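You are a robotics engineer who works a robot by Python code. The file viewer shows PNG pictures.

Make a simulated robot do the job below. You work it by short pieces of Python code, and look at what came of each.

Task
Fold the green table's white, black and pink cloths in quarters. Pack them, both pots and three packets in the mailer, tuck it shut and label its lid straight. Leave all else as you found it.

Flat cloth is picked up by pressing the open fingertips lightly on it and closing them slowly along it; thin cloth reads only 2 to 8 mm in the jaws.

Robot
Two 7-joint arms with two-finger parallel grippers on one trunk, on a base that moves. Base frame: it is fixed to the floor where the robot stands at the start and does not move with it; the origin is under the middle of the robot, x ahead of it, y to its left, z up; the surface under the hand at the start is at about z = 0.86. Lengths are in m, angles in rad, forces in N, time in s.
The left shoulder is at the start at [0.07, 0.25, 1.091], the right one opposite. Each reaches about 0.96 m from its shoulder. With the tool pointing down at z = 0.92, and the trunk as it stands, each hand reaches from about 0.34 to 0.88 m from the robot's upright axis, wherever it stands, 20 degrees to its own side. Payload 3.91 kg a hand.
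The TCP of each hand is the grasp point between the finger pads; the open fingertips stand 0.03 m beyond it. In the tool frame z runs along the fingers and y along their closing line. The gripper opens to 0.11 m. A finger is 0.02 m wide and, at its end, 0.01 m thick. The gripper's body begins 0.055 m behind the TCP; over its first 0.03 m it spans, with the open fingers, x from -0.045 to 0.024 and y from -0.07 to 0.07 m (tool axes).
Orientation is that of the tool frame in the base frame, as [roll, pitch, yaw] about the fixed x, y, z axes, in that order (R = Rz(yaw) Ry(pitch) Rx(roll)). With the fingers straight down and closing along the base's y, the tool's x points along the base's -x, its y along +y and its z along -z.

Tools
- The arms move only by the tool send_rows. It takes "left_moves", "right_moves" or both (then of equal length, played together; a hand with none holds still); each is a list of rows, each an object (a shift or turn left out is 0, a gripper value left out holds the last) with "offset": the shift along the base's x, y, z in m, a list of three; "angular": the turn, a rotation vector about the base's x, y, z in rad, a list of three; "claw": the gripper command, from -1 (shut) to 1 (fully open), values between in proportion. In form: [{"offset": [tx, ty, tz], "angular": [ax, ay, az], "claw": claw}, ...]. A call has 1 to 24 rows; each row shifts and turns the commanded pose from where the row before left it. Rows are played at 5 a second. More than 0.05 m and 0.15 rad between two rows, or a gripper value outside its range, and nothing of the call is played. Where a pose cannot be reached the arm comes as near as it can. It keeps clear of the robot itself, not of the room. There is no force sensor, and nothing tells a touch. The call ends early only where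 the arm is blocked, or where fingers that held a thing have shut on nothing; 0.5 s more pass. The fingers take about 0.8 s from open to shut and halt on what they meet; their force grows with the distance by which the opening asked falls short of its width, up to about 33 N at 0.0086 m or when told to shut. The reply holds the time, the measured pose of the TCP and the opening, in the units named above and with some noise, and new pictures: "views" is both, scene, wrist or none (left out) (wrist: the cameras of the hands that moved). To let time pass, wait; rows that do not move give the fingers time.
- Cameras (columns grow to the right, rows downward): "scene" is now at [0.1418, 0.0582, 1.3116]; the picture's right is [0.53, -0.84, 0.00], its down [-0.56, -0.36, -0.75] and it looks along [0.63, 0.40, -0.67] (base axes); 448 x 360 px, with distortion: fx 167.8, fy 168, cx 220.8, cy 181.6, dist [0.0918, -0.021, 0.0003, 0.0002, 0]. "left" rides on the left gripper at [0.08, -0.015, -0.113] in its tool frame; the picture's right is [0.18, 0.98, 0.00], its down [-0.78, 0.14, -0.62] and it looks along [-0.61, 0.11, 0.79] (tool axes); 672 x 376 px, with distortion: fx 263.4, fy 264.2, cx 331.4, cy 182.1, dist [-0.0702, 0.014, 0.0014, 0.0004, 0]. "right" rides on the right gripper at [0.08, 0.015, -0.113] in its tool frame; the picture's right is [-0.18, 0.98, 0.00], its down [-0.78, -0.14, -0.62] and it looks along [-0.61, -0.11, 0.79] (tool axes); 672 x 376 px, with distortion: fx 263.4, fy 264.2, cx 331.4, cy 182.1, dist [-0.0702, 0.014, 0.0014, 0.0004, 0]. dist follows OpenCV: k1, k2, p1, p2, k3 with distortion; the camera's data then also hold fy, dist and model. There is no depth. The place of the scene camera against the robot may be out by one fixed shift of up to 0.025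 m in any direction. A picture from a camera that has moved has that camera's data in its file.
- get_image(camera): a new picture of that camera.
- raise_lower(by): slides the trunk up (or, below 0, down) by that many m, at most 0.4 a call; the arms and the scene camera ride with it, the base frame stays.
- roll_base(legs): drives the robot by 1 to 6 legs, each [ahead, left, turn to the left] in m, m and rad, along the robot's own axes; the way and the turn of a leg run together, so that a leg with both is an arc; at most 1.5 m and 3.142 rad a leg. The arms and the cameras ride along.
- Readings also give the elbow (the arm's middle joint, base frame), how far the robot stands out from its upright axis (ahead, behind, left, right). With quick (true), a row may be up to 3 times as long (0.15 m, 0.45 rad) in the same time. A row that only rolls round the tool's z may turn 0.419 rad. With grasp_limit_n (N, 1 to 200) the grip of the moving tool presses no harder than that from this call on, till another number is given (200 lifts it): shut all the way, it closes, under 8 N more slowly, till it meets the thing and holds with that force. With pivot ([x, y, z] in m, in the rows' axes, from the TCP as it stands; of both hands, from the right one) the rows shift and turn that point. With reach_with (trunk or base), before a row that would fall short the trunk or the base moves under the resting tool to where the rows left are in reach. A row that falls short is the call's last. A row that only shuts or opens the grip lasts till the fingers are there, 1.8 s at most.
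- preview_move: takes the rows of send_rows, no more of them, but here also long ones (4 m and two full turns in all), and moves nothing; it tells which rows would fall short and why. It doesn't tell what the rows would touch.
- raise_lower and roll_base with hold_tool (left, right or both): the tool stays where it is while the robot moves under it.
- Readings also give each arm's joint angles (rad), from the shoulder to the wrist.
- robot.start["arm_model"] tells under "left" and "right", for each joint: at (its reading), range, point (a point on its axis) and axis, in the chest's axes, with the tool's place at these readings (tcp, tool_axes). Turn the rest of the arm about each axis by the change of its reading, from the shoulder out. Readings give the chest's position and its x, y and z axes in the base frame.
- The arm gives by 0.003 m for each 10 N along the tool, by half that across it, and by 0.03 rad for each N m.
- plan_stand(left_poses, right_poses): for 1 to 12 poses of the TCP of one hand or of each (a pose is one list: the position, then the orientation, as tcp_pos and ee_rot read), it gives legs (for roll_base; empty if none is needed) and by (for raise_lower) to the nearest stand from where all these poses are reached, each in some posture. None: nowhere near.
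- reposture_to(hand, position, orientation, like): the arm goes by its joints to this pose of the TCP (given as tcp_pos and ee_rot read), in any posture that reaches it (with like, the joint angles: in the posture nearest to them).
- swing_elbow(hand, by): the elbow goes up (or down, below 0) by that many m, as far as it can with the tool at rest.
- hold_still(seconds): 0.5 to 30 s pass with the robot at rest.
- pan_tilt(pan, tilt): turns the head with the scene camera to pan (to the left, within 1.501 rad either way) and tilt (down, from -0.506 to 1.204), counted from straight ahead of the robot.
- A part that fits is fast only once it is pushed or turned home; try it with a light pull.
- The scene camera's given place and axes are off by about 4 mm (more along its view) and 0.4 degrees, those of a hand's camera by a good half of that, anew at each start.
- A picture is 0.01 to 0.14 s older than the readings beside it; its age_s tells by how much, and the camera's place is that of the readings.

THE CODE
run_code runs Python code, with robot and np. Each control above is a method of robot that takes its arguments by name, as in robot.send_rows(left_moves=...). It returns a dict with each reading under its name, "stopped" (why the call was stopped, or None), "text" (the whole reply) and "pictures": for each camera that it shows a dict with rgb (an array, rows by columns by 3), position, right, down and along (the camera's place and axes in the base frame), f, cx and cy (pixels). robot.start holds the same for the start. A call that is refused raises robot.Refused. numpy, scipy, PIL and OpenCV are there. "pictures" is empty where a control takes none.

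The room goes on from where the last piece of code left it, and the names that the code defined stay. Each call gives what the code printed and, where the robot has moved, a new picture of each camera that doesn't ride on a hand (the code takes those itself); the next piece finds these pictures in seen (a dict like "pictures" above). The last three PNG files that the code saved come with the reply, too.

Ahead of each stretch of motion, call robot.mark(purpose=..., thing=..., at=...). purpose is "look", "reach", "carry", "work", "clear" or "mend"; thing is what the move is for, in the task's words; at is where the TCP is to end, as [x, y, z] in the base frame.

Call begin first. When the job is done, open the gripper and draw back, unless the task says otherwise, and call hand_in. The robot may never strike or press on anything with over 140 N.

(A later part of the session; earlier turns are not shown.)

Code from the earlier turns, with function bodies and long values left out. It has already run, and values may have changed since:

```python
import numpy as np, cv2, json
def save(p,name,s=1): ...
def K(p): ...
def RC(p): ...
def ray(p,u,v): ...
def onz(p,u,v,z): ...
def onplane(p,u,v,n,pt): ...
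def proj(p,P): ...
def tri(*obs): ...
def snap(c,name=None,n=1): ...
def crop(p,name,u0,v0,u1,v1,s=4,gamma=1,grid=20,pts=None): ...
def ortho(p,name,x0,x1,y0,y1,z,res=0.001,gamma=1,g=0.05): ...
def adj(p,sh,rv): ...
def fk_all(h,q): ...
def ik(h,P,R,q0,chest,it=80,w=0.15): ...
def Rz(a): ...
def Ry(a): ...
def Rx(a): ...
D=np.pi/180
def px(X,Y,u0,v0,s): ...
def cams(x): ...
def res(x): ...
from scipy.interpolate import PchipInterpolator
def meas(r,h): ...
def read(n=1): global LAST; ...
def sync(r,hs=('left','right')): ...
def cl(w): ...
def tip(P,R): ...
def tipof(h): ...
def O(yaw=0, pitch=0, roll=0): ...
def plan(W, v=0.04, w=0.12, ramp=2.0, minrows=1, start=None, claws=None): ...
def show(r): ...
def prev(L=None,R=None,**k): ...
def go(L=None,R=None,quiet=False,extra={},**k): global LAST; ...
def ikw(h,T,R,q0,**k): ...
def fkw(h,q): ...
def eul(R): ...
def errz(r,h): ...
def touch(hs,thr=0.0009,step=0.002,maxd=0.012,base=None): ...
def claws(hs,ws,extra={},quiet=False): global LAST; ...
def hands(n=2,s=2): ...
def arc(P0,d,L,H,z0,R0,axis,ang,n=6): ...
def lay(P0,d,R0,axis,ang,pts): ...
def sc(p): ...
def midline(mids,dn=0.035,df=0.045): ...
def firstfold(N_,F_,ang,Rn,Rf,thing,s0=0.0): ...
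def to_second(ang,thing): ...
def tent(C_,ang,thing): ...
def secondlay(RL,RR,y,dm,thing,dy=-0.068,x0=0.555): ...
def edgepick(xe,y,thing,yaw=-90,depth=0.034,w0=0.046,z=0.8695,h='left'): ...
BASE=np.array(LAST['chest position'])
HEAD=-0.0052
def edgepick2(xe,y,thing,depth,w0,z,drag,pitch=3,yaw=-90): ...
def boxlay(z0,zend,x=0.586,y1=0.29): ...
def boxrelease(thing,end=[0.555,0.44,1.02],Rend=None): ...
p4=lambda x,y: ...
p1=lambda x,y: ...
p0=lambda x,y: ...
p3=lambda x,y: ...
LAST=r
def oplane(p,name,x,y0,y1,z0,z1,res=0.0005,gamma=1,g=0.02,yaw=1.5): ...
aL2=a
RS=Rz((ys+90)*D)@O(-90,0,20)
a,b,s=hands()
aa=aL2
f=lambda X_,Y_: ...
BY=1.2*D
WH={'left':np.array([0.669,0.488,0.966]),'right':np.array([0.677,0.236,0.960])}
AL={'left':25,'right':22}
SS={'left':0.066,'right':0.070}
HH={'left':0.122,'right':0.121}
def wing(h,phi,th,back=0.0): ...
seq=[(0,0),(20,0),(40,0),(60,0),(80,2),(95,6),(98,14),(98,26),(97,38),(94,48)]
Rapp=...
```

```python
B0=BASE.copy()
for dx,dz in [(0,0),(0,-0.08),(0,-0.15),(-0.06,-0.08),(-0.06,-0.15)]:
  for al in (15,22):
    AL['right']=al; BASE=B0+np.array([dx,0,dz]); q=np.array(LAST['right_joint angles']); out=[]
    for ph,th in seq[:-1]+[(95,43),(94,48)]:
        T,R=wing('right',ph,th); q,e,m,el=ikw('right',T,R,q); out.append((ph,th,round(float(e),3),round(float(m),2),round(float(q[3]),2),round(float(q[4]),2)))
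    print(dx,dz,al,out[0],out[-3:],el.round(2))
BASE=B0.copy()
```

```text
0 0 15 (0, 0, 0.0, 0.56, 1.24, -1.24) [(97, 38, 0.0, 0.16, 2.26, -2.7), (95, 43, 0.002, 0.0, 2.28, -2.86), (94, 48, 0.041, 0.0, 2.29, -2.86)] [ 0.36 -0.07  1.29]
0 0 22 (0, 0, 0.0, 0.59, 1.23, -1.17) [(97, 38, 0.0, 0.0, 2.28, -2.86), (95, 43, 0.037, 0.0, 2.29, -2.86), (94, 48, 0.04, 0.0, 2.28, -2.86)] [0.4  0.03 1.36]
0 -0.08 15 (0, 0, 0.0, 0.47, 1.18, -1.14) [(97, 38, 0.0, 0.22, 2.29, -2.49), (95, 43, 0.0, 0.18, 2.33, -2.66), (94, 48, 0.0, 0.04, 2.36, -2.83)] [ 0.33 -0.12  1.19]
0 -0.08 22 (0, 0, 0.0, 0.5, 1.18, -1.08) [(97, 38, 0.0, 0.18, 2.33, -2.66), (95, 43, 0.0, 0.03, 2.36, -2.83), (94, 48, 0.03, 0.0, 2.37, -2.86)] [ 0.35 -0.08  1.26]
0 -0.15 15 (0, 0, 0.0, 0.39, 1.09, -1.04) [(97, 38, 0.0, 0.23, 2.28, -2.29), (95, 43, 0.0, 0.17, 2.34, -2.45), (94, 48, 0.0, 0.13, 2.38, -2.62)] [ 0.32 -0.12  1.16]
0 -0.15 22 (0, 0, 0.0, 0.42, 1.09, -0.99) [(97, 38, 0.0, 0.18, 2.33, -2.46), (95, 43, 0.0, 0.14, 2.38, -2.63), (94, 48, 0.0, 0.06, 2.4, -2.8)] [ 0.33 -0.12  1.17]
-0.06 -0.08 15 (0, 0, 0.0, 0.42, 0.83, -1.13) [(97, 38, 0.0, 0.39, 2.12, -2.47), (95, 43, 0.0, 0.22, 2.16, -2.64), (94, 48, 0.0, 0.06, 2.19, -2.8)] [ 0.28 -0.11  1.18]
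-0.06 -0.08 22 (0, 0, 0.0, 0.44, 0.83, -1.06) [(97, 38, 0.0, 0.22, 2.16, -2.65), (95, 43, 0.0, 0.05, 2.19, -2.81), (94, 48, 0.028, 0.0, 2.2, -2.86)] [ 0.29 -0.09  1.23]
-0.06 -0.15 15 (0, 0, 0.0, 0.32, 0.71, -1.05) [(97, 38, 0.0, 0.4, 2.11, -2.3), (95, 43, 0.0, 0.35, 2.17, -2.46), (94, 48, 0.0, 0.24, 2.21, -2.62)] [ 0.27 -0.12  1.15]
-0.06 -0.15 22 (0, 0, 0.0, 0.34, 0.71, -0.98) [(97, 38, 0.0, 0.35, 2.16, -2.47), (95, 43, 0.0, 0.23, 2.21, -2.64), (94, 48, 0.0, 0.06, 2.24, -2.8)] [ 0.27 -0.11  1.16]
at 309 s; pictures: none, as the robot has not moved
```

```python
AL={'left':40,'right':15}; SS={'left':0.068,'right':0.066}; HH={'left':0.118,'right':0.124}
seq=[(0,0),(20,0),(40,0),(60,0),(80,2),(95,6),(98,14),(98,26),(97,36),(94,44)]
BASE=B0+np.array([0,0,-0.15])
for h in ['left','right']:
    q=np.array(LAST[h+'_joint angles'])
    for ph,th in seq:
        T,R=wing(h,ph,th); q,e,m,el=ikw(h,T,R,q); print(h,ph,th,T.round(3),np.round(e,4),np.round(m,2),q.round(2),el.round(2))
BASE=B0.copy()
RWR=wing('right',0,0)[1]
Rapp=[((0.587,0.366,0.94),RS,0.064),((0.58,0.32,1.02),RS,0.06),((0.585,0.19,1.11),O(-90,0,18),0.05),((0.635,0.148,1.155),RWR,0.045),wing('right',0,0,0.07)+(0.045,)]
r=prev(R=Rapp); assert 'every row' in r['text']
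robot.mark(purpose='clear',thing='spreaders packet',at=[0.587,0.356,0.968])
claws(['right'],[0.064],quiet=True)
robot.mark(purpose='reach',thing="mailer's side wings",at=tip(*wing('right',0,0)).tolist())
go(R=Rapp)
a,b,s=hands()
```

```text
left 0 0 [0.668 0.556 1.084] 0.0 0.51 [ 1.64  0.65 -1.25  1.23  2.07 -1.5  -0.88] [0.36 0.87 1.12]
left 20 0 [0.644 0.551 1.084] 0.0 0.7 [ 1.62  0.77 -1.23  1.54  1.87 -1.31 -0.4 ] [0.34 0.91 1.11]
left 40 0 [0.624 0.539 1.084] 0.0 0.75 [ 1.68  0.82 -1.3   1.76  1.63 -1.21  0.13] [0.32 0.92 1.13]
left 60 0 [0.609 0.521 1.084] 0.0 0.62 [ 1.78  0.78 -1.41  1.9   1.39 -1.26  0.68] [0.33 0.91 1.16]
left 80 2 [0.598 0.498 1.082] 0.0 0.55 [ 1.92  0.66 -1.57  1.96  1.23 -1.38  1.21] [0.35 0.87 1.21]
left 95 6 [0.589 0.48  1.076] 0.0 0.53 [ 2.04  0.52 -1.73  1.98  1.17 -1.47  1.6 ] [0.36 0.83 1.25]
left 98 14 [0.575 0.477 1.064] 0.0 0.43 [ 2.05  0.49 -1.79  2.08  1.01 -1.52  1.8 ] [0.36 0.82 1.25]
left 98 26 [0.557 0.476 1.043] 0.0 0.29 [ 1.99  0.47 -1.86  2.22  0.72 -1.64  1.99] [0.37 0.81 1.23]
left 97 36 [0.545 0.477 1.022] 0.0 0.22 [ 1.86  0.45 -1.9   2.29  0.41 -1.78  2.04] [0.39 0.8  1.19]
left 94 44 [0.538 0.481 1.004] 0.0 0.14 [ 1.49  0.53 -1.71  2.33 -0.03 -1.87  1.74] [0.39 0.83 1.06]
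right 0 0 [0.678 0.17  1.084] 0.0 0.39 [ 1.98  0.56 -1.78  1.09 -1.04  1.62 -1.05] [ 0.35 -0.05  1.23]
right 20 0 [0.656 0.174 1.084] 0.0 0.47 [ 2.    0.65 -1.74  1.29 -1.12  1.53 -0.6 ] [ 0.33 -0.08  1.22]
right 40 0 [0.636 0.185 1.084] 0.0 0.52 [ 2.01  0.69 -1.72  1.45 -1.22  1.49 -0.14] [ 0.32 -0.1   1.22]
right 60 0 [0.621 0.202 1.084] 0.0 0.53 [ 2.03  0.68 -1.72  1.55 -1.3   1.48  0.32] [ 0.32 -0.09  1.23]
right 80 2 [0.608 0.223 1.082] 0.0 0.53 [ 2.06  0.65 -1.73  1.64 -1.39  1.48  0.78] [ 0.32 -0.08  1.24]
right 95 6 [0.599 0.24  1.076] 0.0 0.53 [ 2.07  0.62 -1.75  1.72 -1.48  1.47  1.15] [ 0.33 -0.07  1.25]
right 98 14 [0.583 0.243 1.065] 0.0 0.57 [ 2.05  0.67 -1.73  1.88 -1.65  1.44  1.34] [ 0.32 -0.09  1.24]
right 98 26 [0.564 0.243 1.043] 0.0 0.41 [ 2.    0.73 -1.73  2.1  -1.93  1.41  1.54] [ 0.31 -0.11  1.22]
right 97 36 [0.551 0.241 1.022] 0.0 0.26 [ 1.94  0.76 -1.76  2.25 -2.22  1.42  1.68] [ 0.31 -0.12  1.2 ]
right 94 44 [0.543 0.238 1.003] 0.0 0.17 [ 1.87  0.79 -1.81  2.35 -2.47  1.44  1.73] [ 0.31 -0.13  1.17]
13 rows: every row is in reach
t=312.7
 left tip [0.67   0.5777 1.1603] err mm [-0.  -1.3  0.3] ang [-0.002  0.     0.   ] w 0.0446 q [ 1.83  0.65 -1.68  1.28  2.1  -1.4  -0.92]
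 right tip [0.6789 0.1528 1.1515] err mm [ 0.3  0.9 -0.1] ang [ 0.001  0.005 -0.   ] w 0.0466 q [ 1.81  0.65 -1.65  1.2  -1.19  1.57 -1.03]
at 313 s; pictures: scene, a.png, b.png
```

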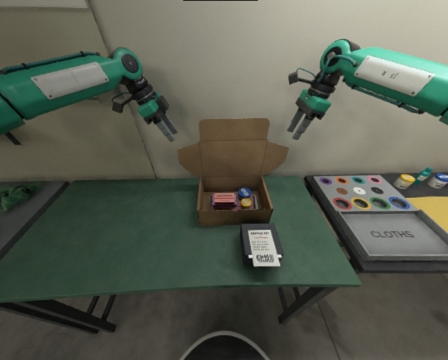

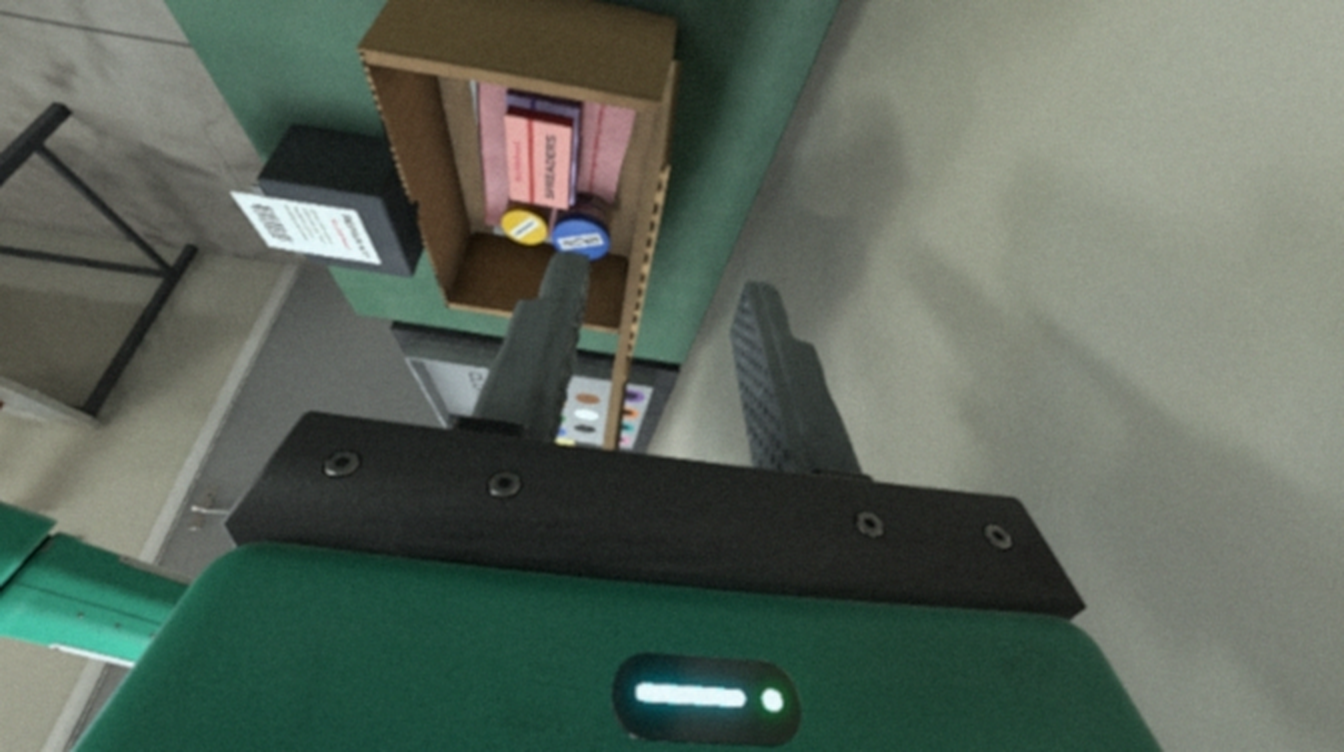

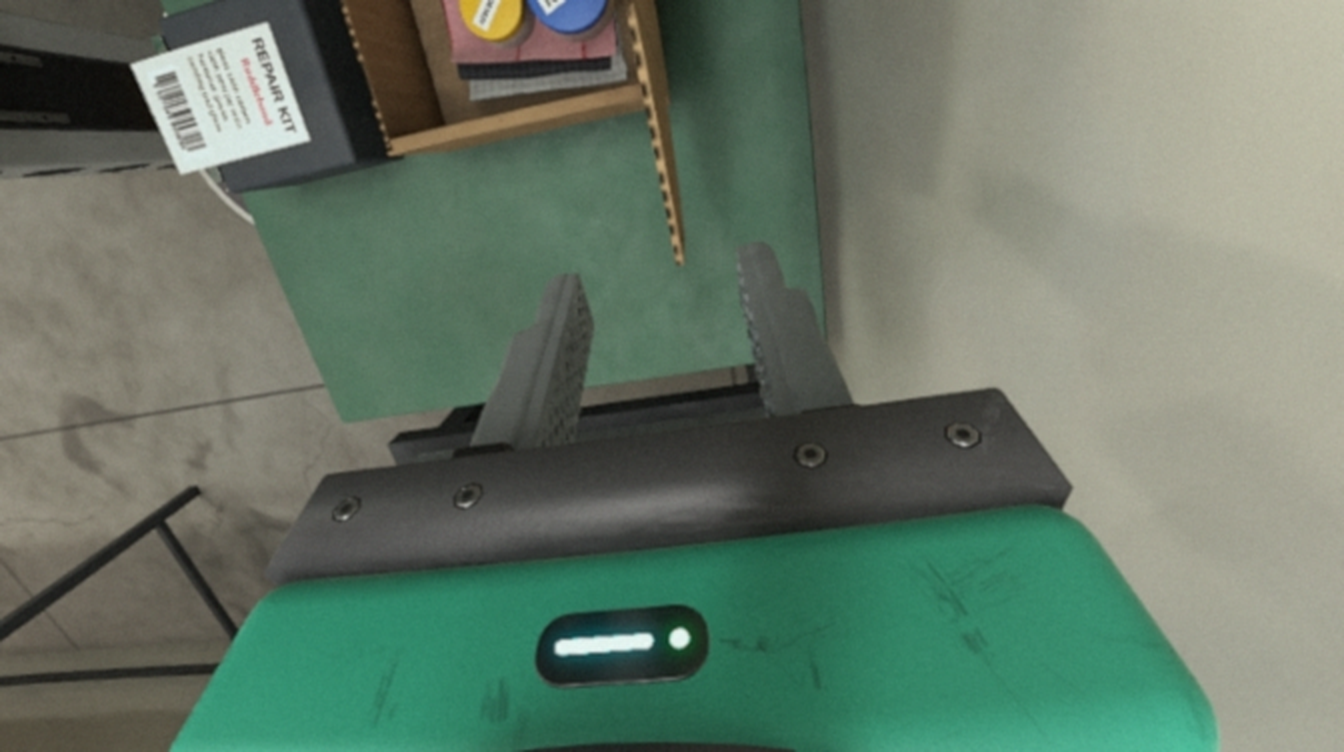

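```python
robot.mark(purpose='reach',thing="mailer's side wings",at=tip(*wing('right',0,0)).tolist())
r=robot.raise_lower(by=-0.15,hold_tool='both'); LAST=r; print(r['text'][:600]); show(r)
BASE=B0+np.array([0,0,-0.15])
a,b,s=hands()
crop(b,'c.png',50,0,400,150,3,0.8)
ortho(b,'o2.png',0.28,0.75,0.1,0.36,0.960,0.0005,0.7,g=0.02)
ortho(a,'o.png',0.28,0.75,0.15,0.6,0.966,0.0005,0.8,g=0.02)
```

```text
clock: 315.6
left_tcp_pos: [0.6699, 0.59, 1.1881]
left_ee_rot: [-3.131, 0.438, 1.599]
left_grip_width: 0.0446
left_joint angles: [2.009, 0.539, -1.627, 1.051, 2.189, -1.653, -0.922]
left_elbow: [0.356, 0.8359, 1.239]
right_tcp_pos: [0.6799, 0.1445, 1.1816]
right_ee_rot: [-3.14, -0.264, 1.59]
right_grip_width: 0.0466
right_joint angles: [2.004, 0.529, -1.625, 0.953, -1.11, 1.799, -1.073]
right_elbow: [0.354, -0.0369, 1.238]
trunk travel left (down, up): [-0.526, 0.414]
robot x, y, heading: [-0.038, 0.3989, -0.003]
stands out: [0.77, 0.29, 0.51, 0.5]
chest position: [-0.0322, 0.3995, 1.0892]
che
t=315.6
 left tip [0.6699 0.5773 1.1609] err mm [-0.1 -1.7  0.9] ang [-0.002 -0.002  0.   ] w 0.0446 q [ 2.01  0.54 -1.63  1.05  2.19 -1.65 -0.92]
 right tip [0.6797 0.1523 1.1526] err mm [1.  0.4 1. ] ang [ 0.002  0.002 -0.001] w 0.0466 q [ 2.    0.53 -1.62  0.95 -1.11  1.8  -1.07]
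at 316 s; pictures: scene, c.png, o2.png, o.png
```

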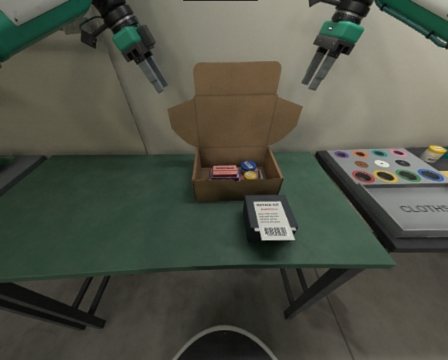

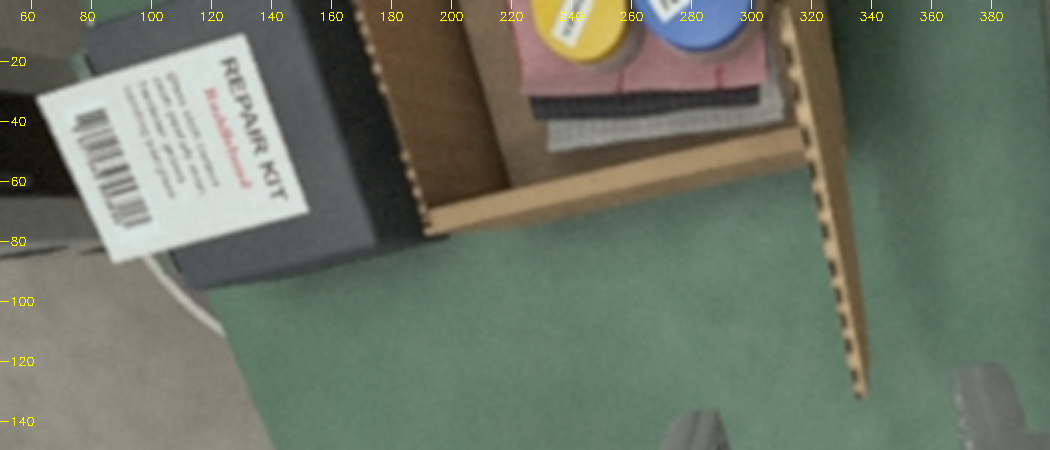

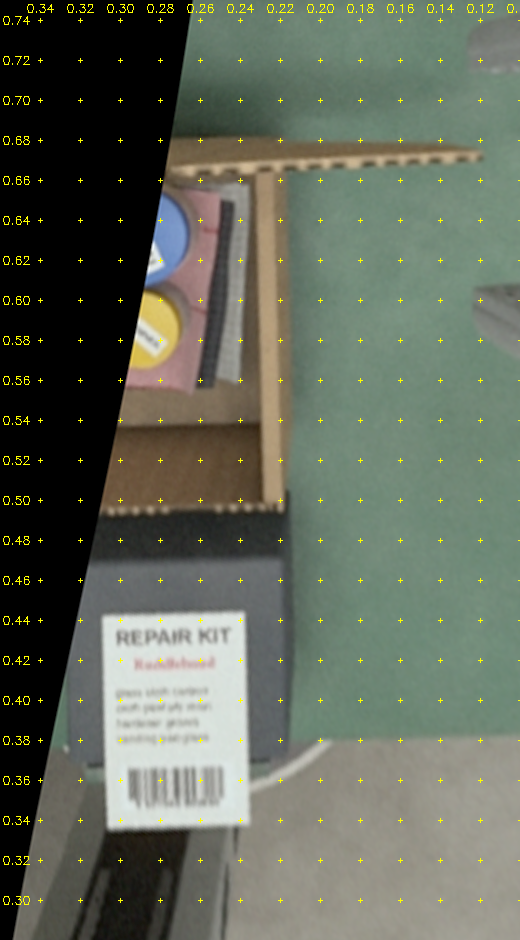

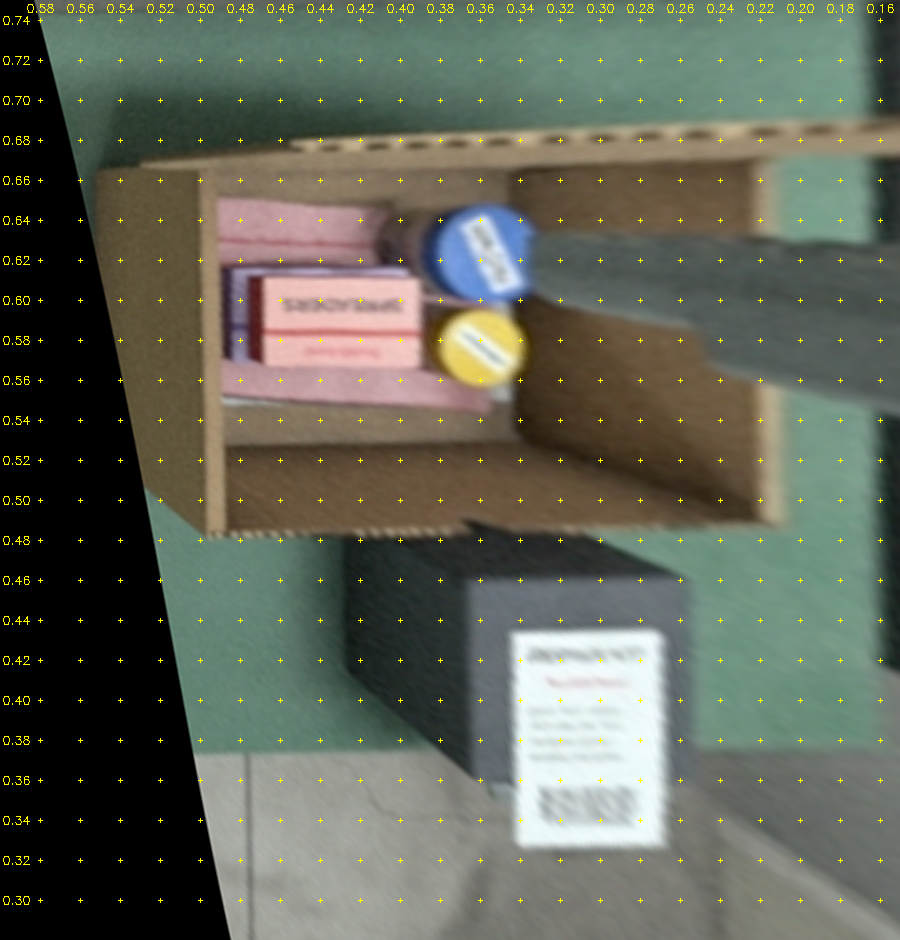

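```python
for z in (1.095,1.102,1.11): print(onz(b,*px(862,398,50,0,3),z).round(4), onz(b,*px(790,40,50,0,3),z+0.025).round(4))
print(b['position'])
oplane(s,'o.png',0.675,0.10,0.62,0.90,1.25,gamma=0.7)
pts=[]
for h in ['left','right']:
    p,R=meas(LAST,h); w=LAST[h+'_grip_width']
    for sg in (-1,1): pts.append(p+0.03*R[:,2]+sg*(w/2+0.005)*R[:,1])
crop(s,'c.png',130,40,340,210,5,0.7,pts=np.array(pts))
crop(a,'c2.png',270,0,400,230,4,0.8,pts=np.array([wing('left',0,0)[0],WH['left'],WH['left']+[-0.002,0.09,0.142],WH['left']+[-0.002,0.09,0.08],WH['left']+[0,0,0.171]]))
```

```text
[0.6805 0.1474 1.095 ] [0.6782 0.2315 1.12  ]
[0.681  0.1489 1.102 ] [0.6787 0.2301 1.127 ]
[0.6814 0.1506 1.11  ] [0.6794 0.2285 1.135 ]
[0.6937 0.1931 1.3116]
at 316 s; pictures: o.png, c.png, c2.png
```

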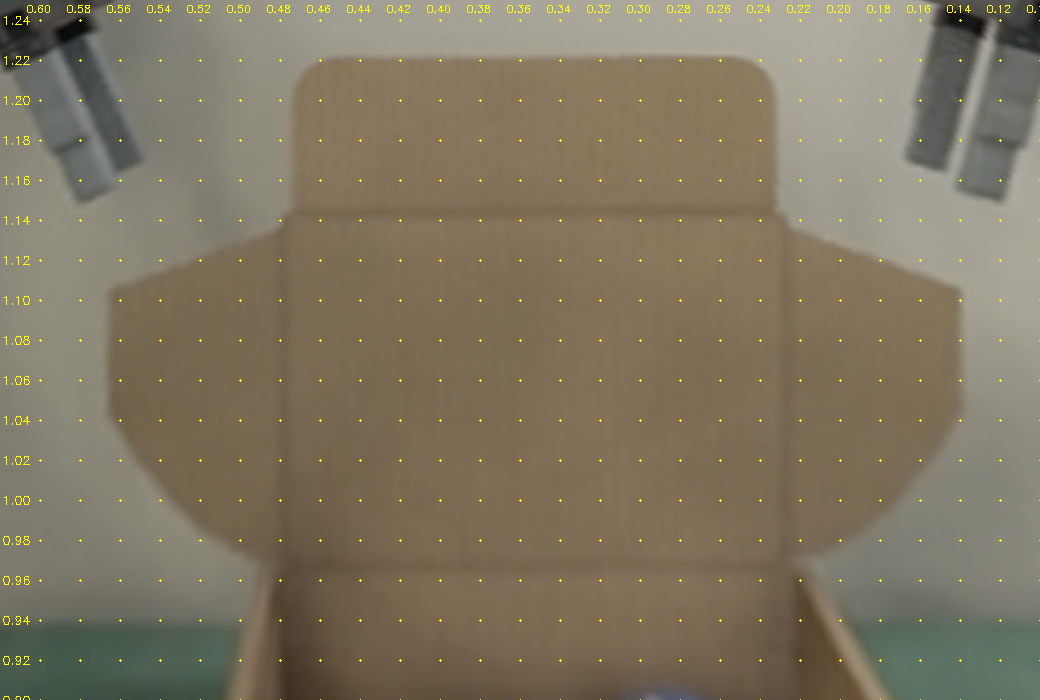

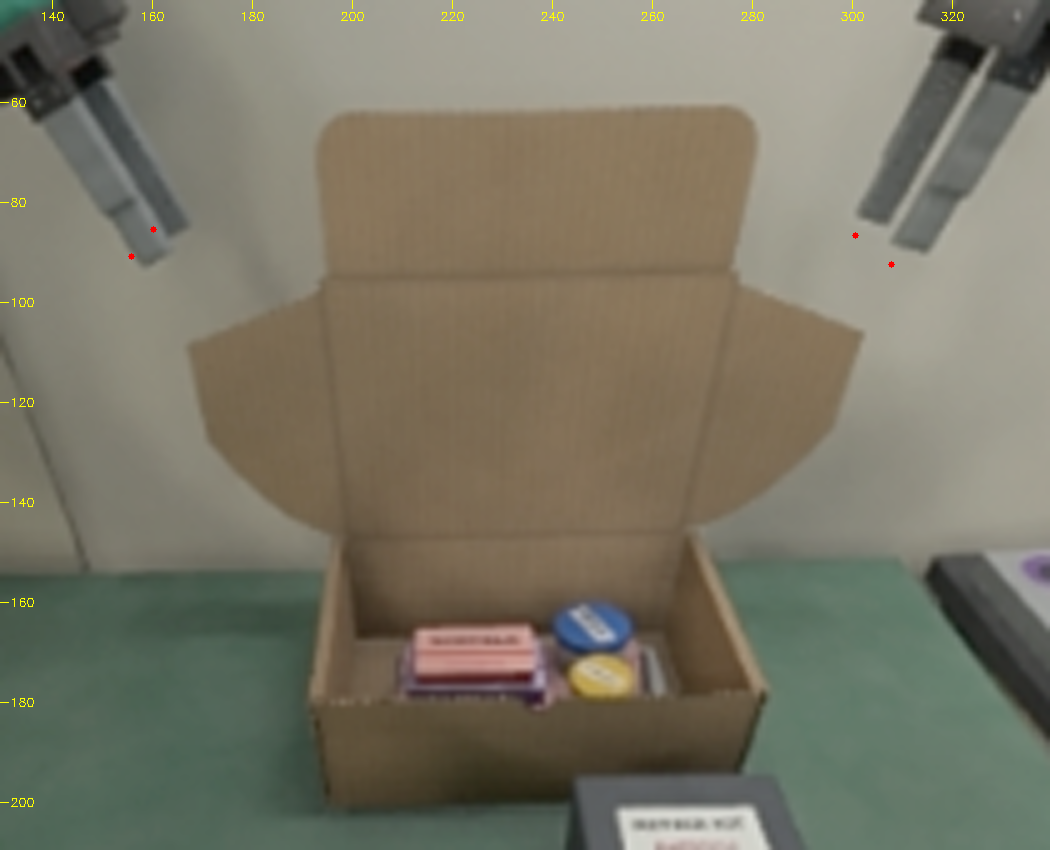

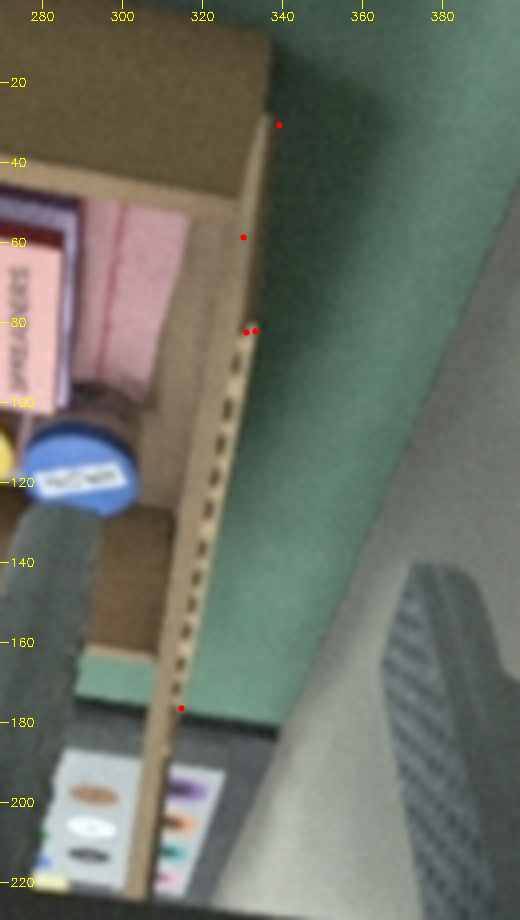

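```python
BY=1.3*D
WH={'left':np.array([0.668,0.490,0.967]),'right':np.array([0.6785,0.2365,0.9595])}
HH={'left':0.116,'right':0.121}
TL,RL=wing('left',0,0); TR,RR=wing('right',0,0)
Lw=[((0.667,0.582,1.122),O(-88.7,0,-35),0.03),(TL,RL,0.022)]
Rw=[wing('right',0,0,0.035)+(0.03,),(TR,RR,0.022)]
r=prev(L=Lw,R=Rw,v=0.025); assert 'every row' in r['text']
go(L=Lw,R=Rw,v=0.025)
a,b,s=hands()
```

```text
6 rows: every row is in reach
t=317.4
 left tip [0.666  0.5568 1.0835] err mm [-0.4 -1.2  0.4] ang [-0.002  0.001 -0.003] w 0.0216 q [ 1.82  0.68 -1.55  1.26  2.26 -1.38 -0.95]
 right tip [0.6806 0.1716 1.0812] err mm [0.7 1.  0.7] ang [ 0.001  0.005 -0.004] w 0.0226 q [ 1.91  0.57 -1.63  1.1  -1.14  1.68 -1.02]
at 317 s; pictures: scene, a.png, b.png
```

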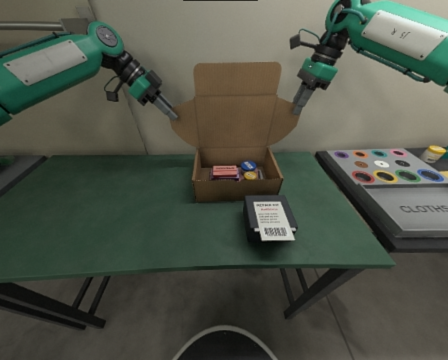

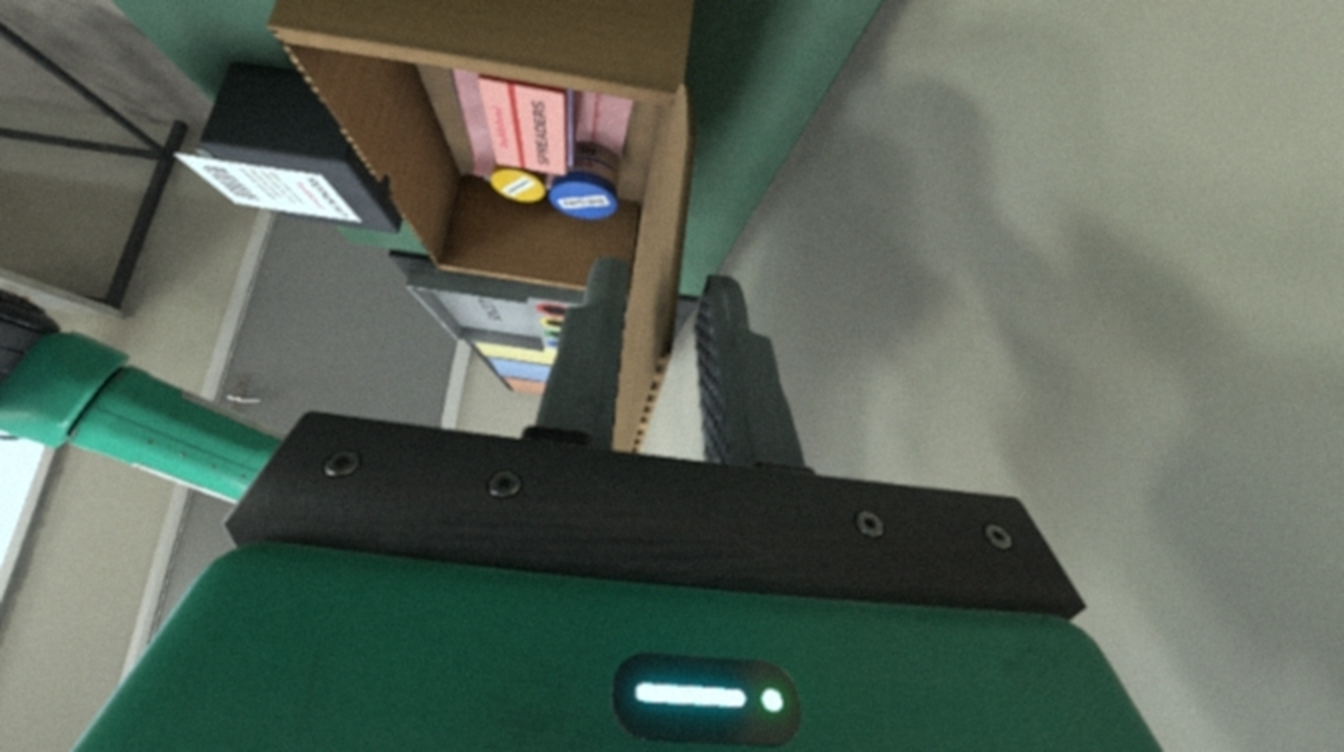

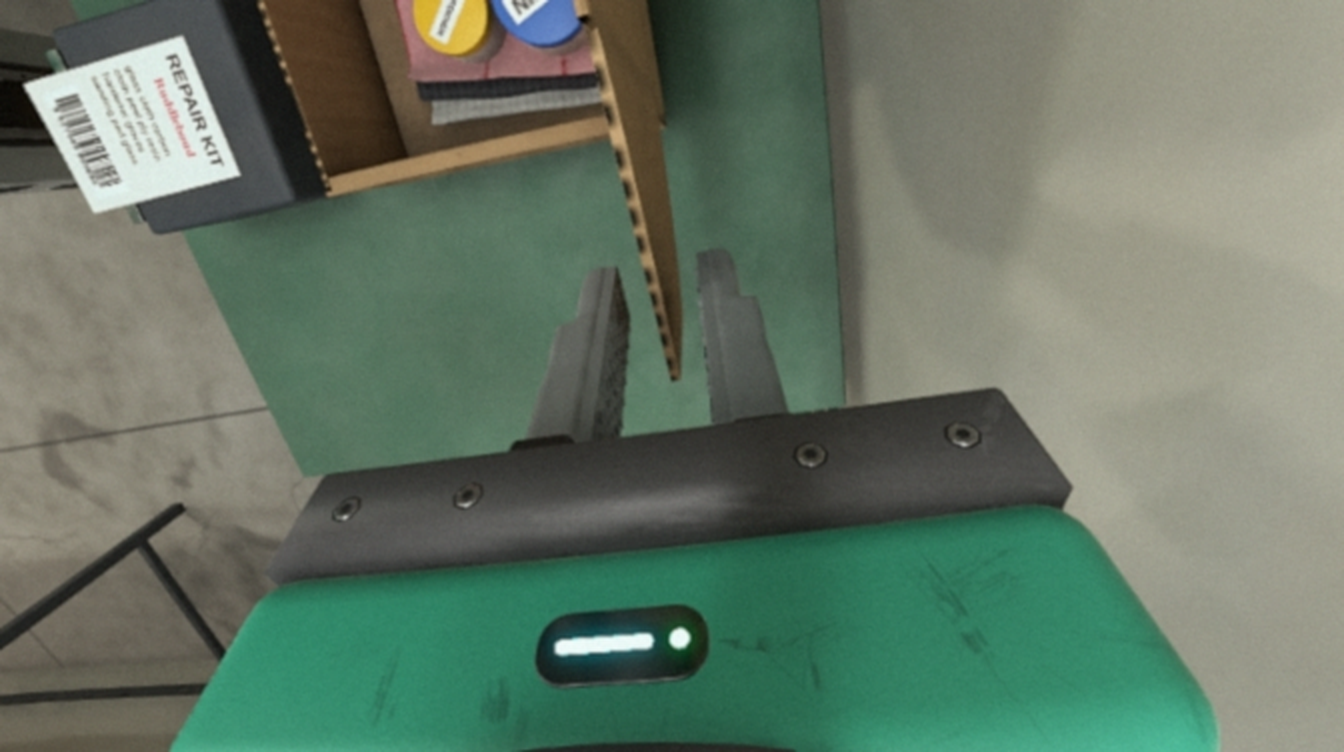

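```python
claws(['left','right'],[0.0],extra={'grasp_limit_n':8})
def wpath(sq,n=3):
    sq=np.array(sq,float); t=np.linspace(0,len(sq)-1,(len(sq)-1)*n+1)[1:]
    return PchipInterpolator(np.arange(len(sq)),sq)(t)
sq=wpath([(0,0),(20,0),(40,0),(60,0),(80,2),(95,6),(98,12)])
Lw=[wing('left',*x) for x in sq]; Rw=[wing('right',*x) for x in sq]
r=prev(L=Lw,R=Rw,w=0.10); assert 'every row' in r['text']
robot.mark(purpose='work',thing="mailer's side wings",at=tip(*Rw[-1]).tolist())
go(L=Lw,R=Rw,w=0.10)
a,b,s=hands(); crop(s,'c.png',130,30,340,210,5,0.7)
```

```text
t=319.7
 left tip [0.6655 0.5567 1.0837] err mm [-1.  -1.3  0.6] ang [-0.002 -0.004 -0.001] w 0.0026 q [ 1.82  0.69 -1.55  1.26  2.26 -1.37 -0.94]
 right tip [0.6802 0.172  1.0805] err mm [0.2 1.4 0. ] ang [ 0.001 -0.002  0.005] w 0.0026 q [ 1.91  0.57 -1.63  1.1  -1.14  1.67 -1.02]
20 rows: every row is in reach
t=324.1
 left tip [0.5779 0.4788 1.0666] err mm [-0.4  0.1  0. ] ang [-0.001 -0.004  0.01 ] w 0.0029 q [ 2.25  0.44 -1.98  2.06  1.14 -1.36  1.87]
 right tip [0.5898 0.2443 1.0668] err mm [0.6 0.6 2.6] ang [ 0.004  0.001 -0.005] w 0.0029 q [ 2.18  0.64 -1.88  1.85 -1.53  1.34  1.3 ]
at 324 s; pictures: scene, a.png, b.png, c.png
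```

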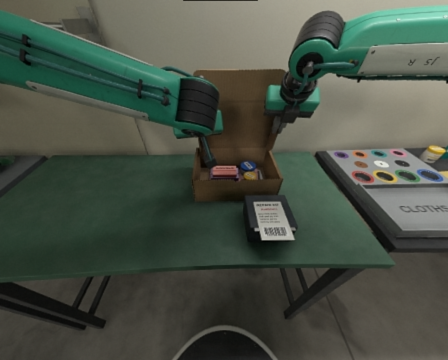

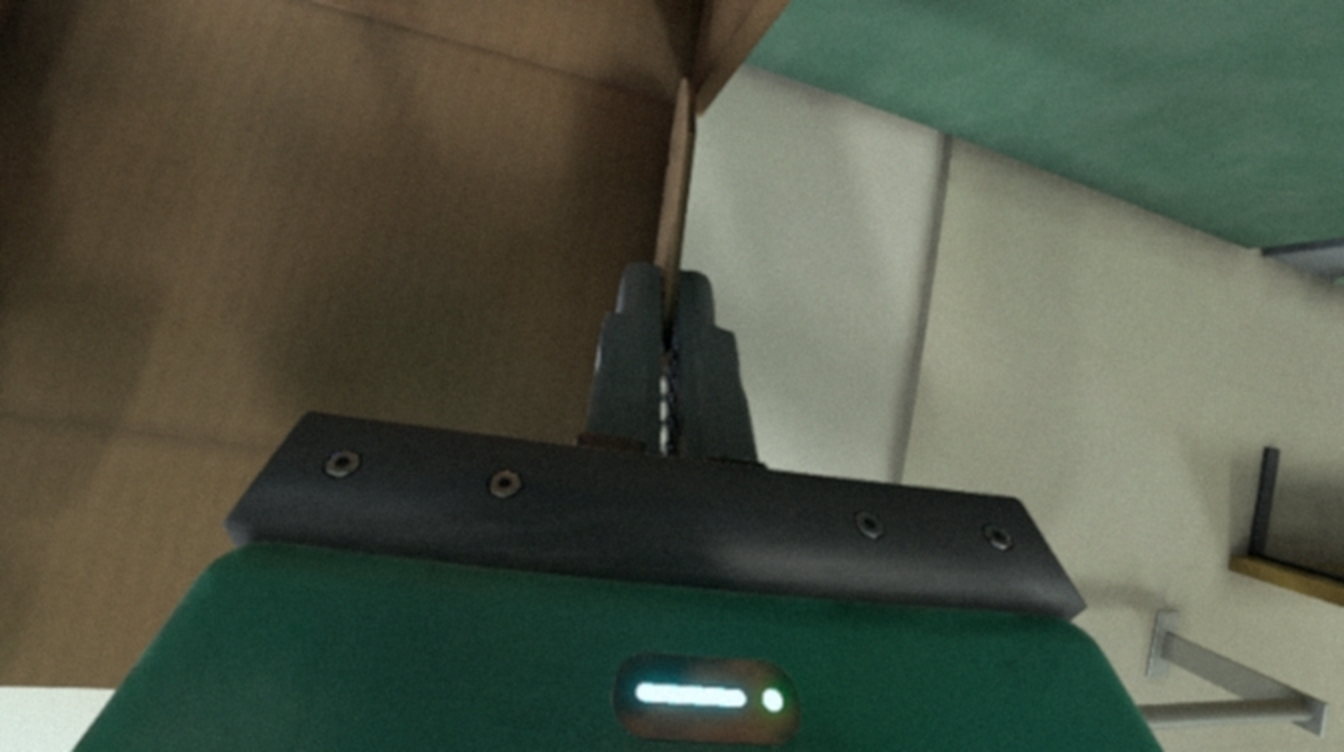

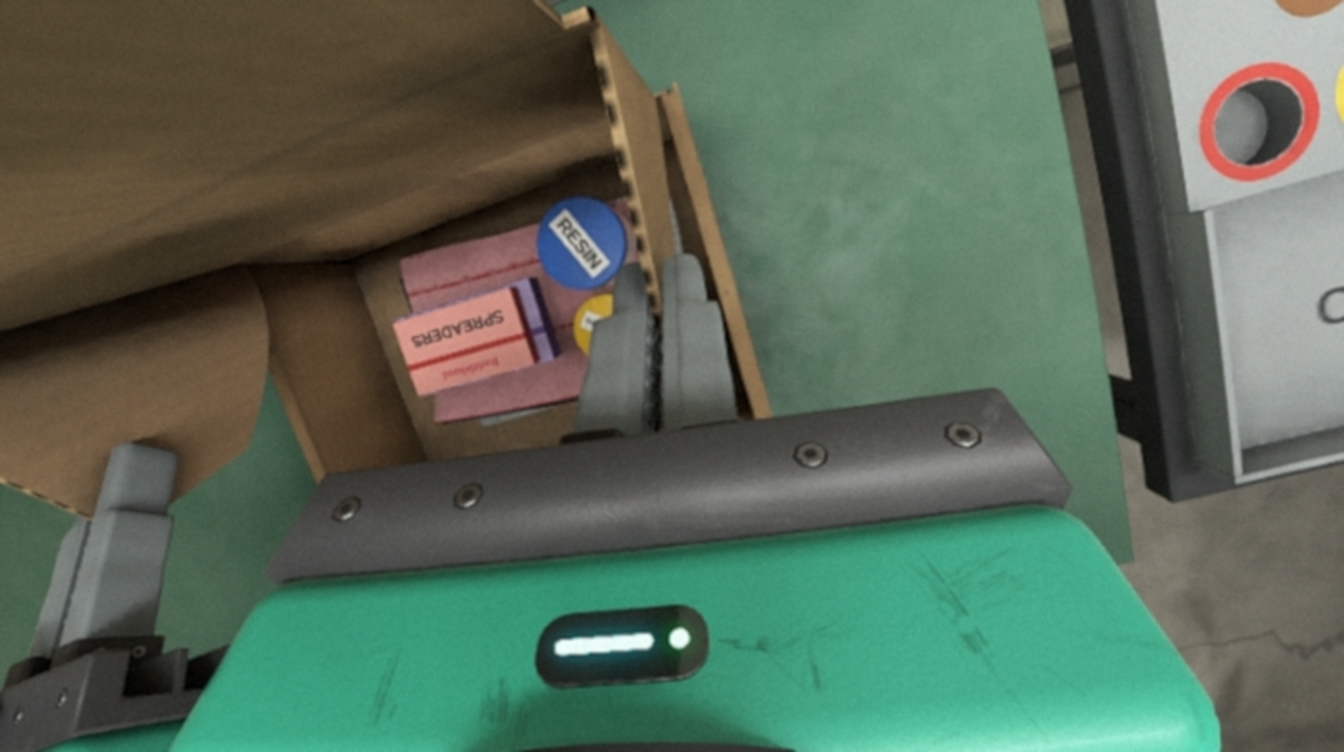

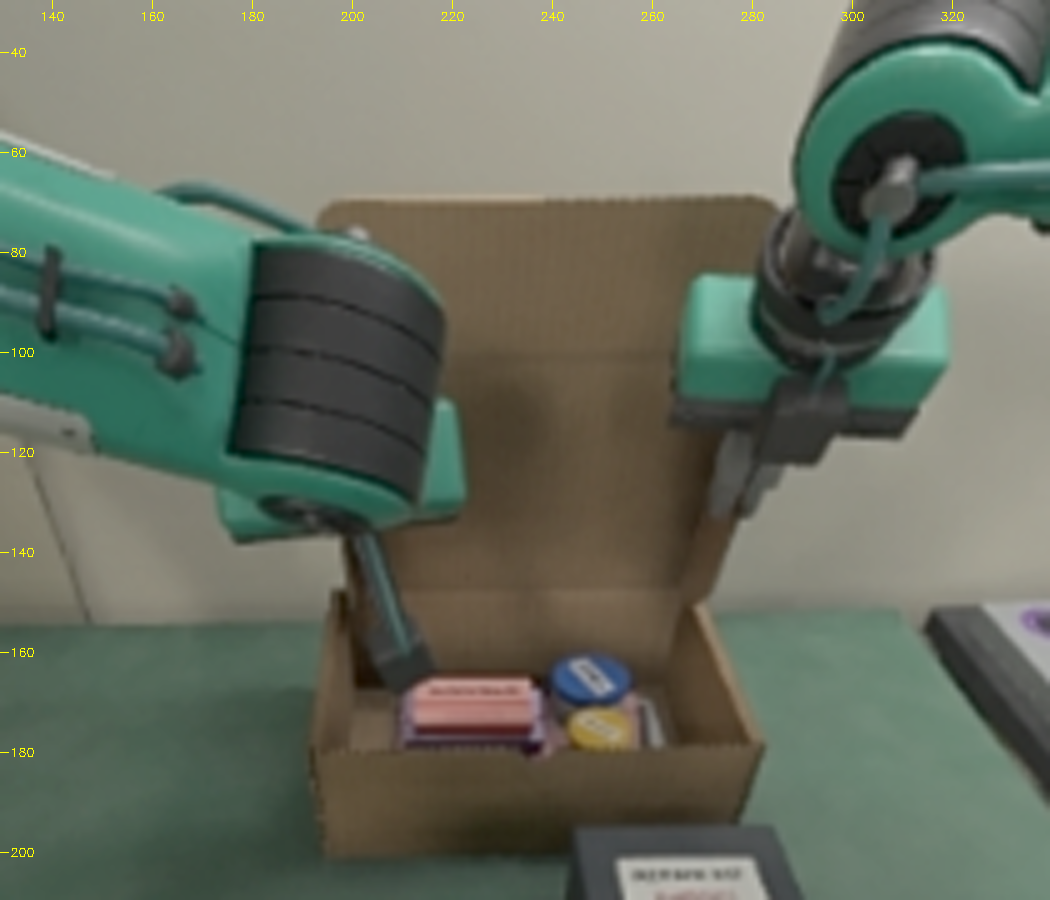

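```python
sq=wpath([(98,12),(98,20),(98,28),(96.5,36),(93,44)])
Lw=[wing('left',*x) for x in sq]; Rw=[wing('right',*x) for x in sq]
r=prev(L=Lw,R=Rw,w=0.07); assert 'every row' in r['text']
robot.mark(purpose='work',thing="mailer's lid",at=tip(*Rw[-1]).tolist())
go(L=Lw,R=Rw,w=0.07)
a,b,s=hands(); crop(s,'c.png',130,30,340,230,4,0.7)
```

```text
11 rows: every row is in reach
t=326.9
 left tip [0.5381 0.4835 1.0042] err mm [-0.6 -0.3  1. ] ang [-0.005  0.     0.012] w 0.0031 q [ 2.1   0.26 -2.29  2.33  0.37 -1.76  2.41]
 right tip [0.5466 0.2372 1.0027] err mm [-0.4  0.2  1.9] ang [ 0.005 -0.002 -0.003] w 0.0029 q [ 2.11  0.74 -2.07  2.35 -2.45  1.3   1.88]
at 327 s; pictures: scene, a.png, b.png, c.png
```

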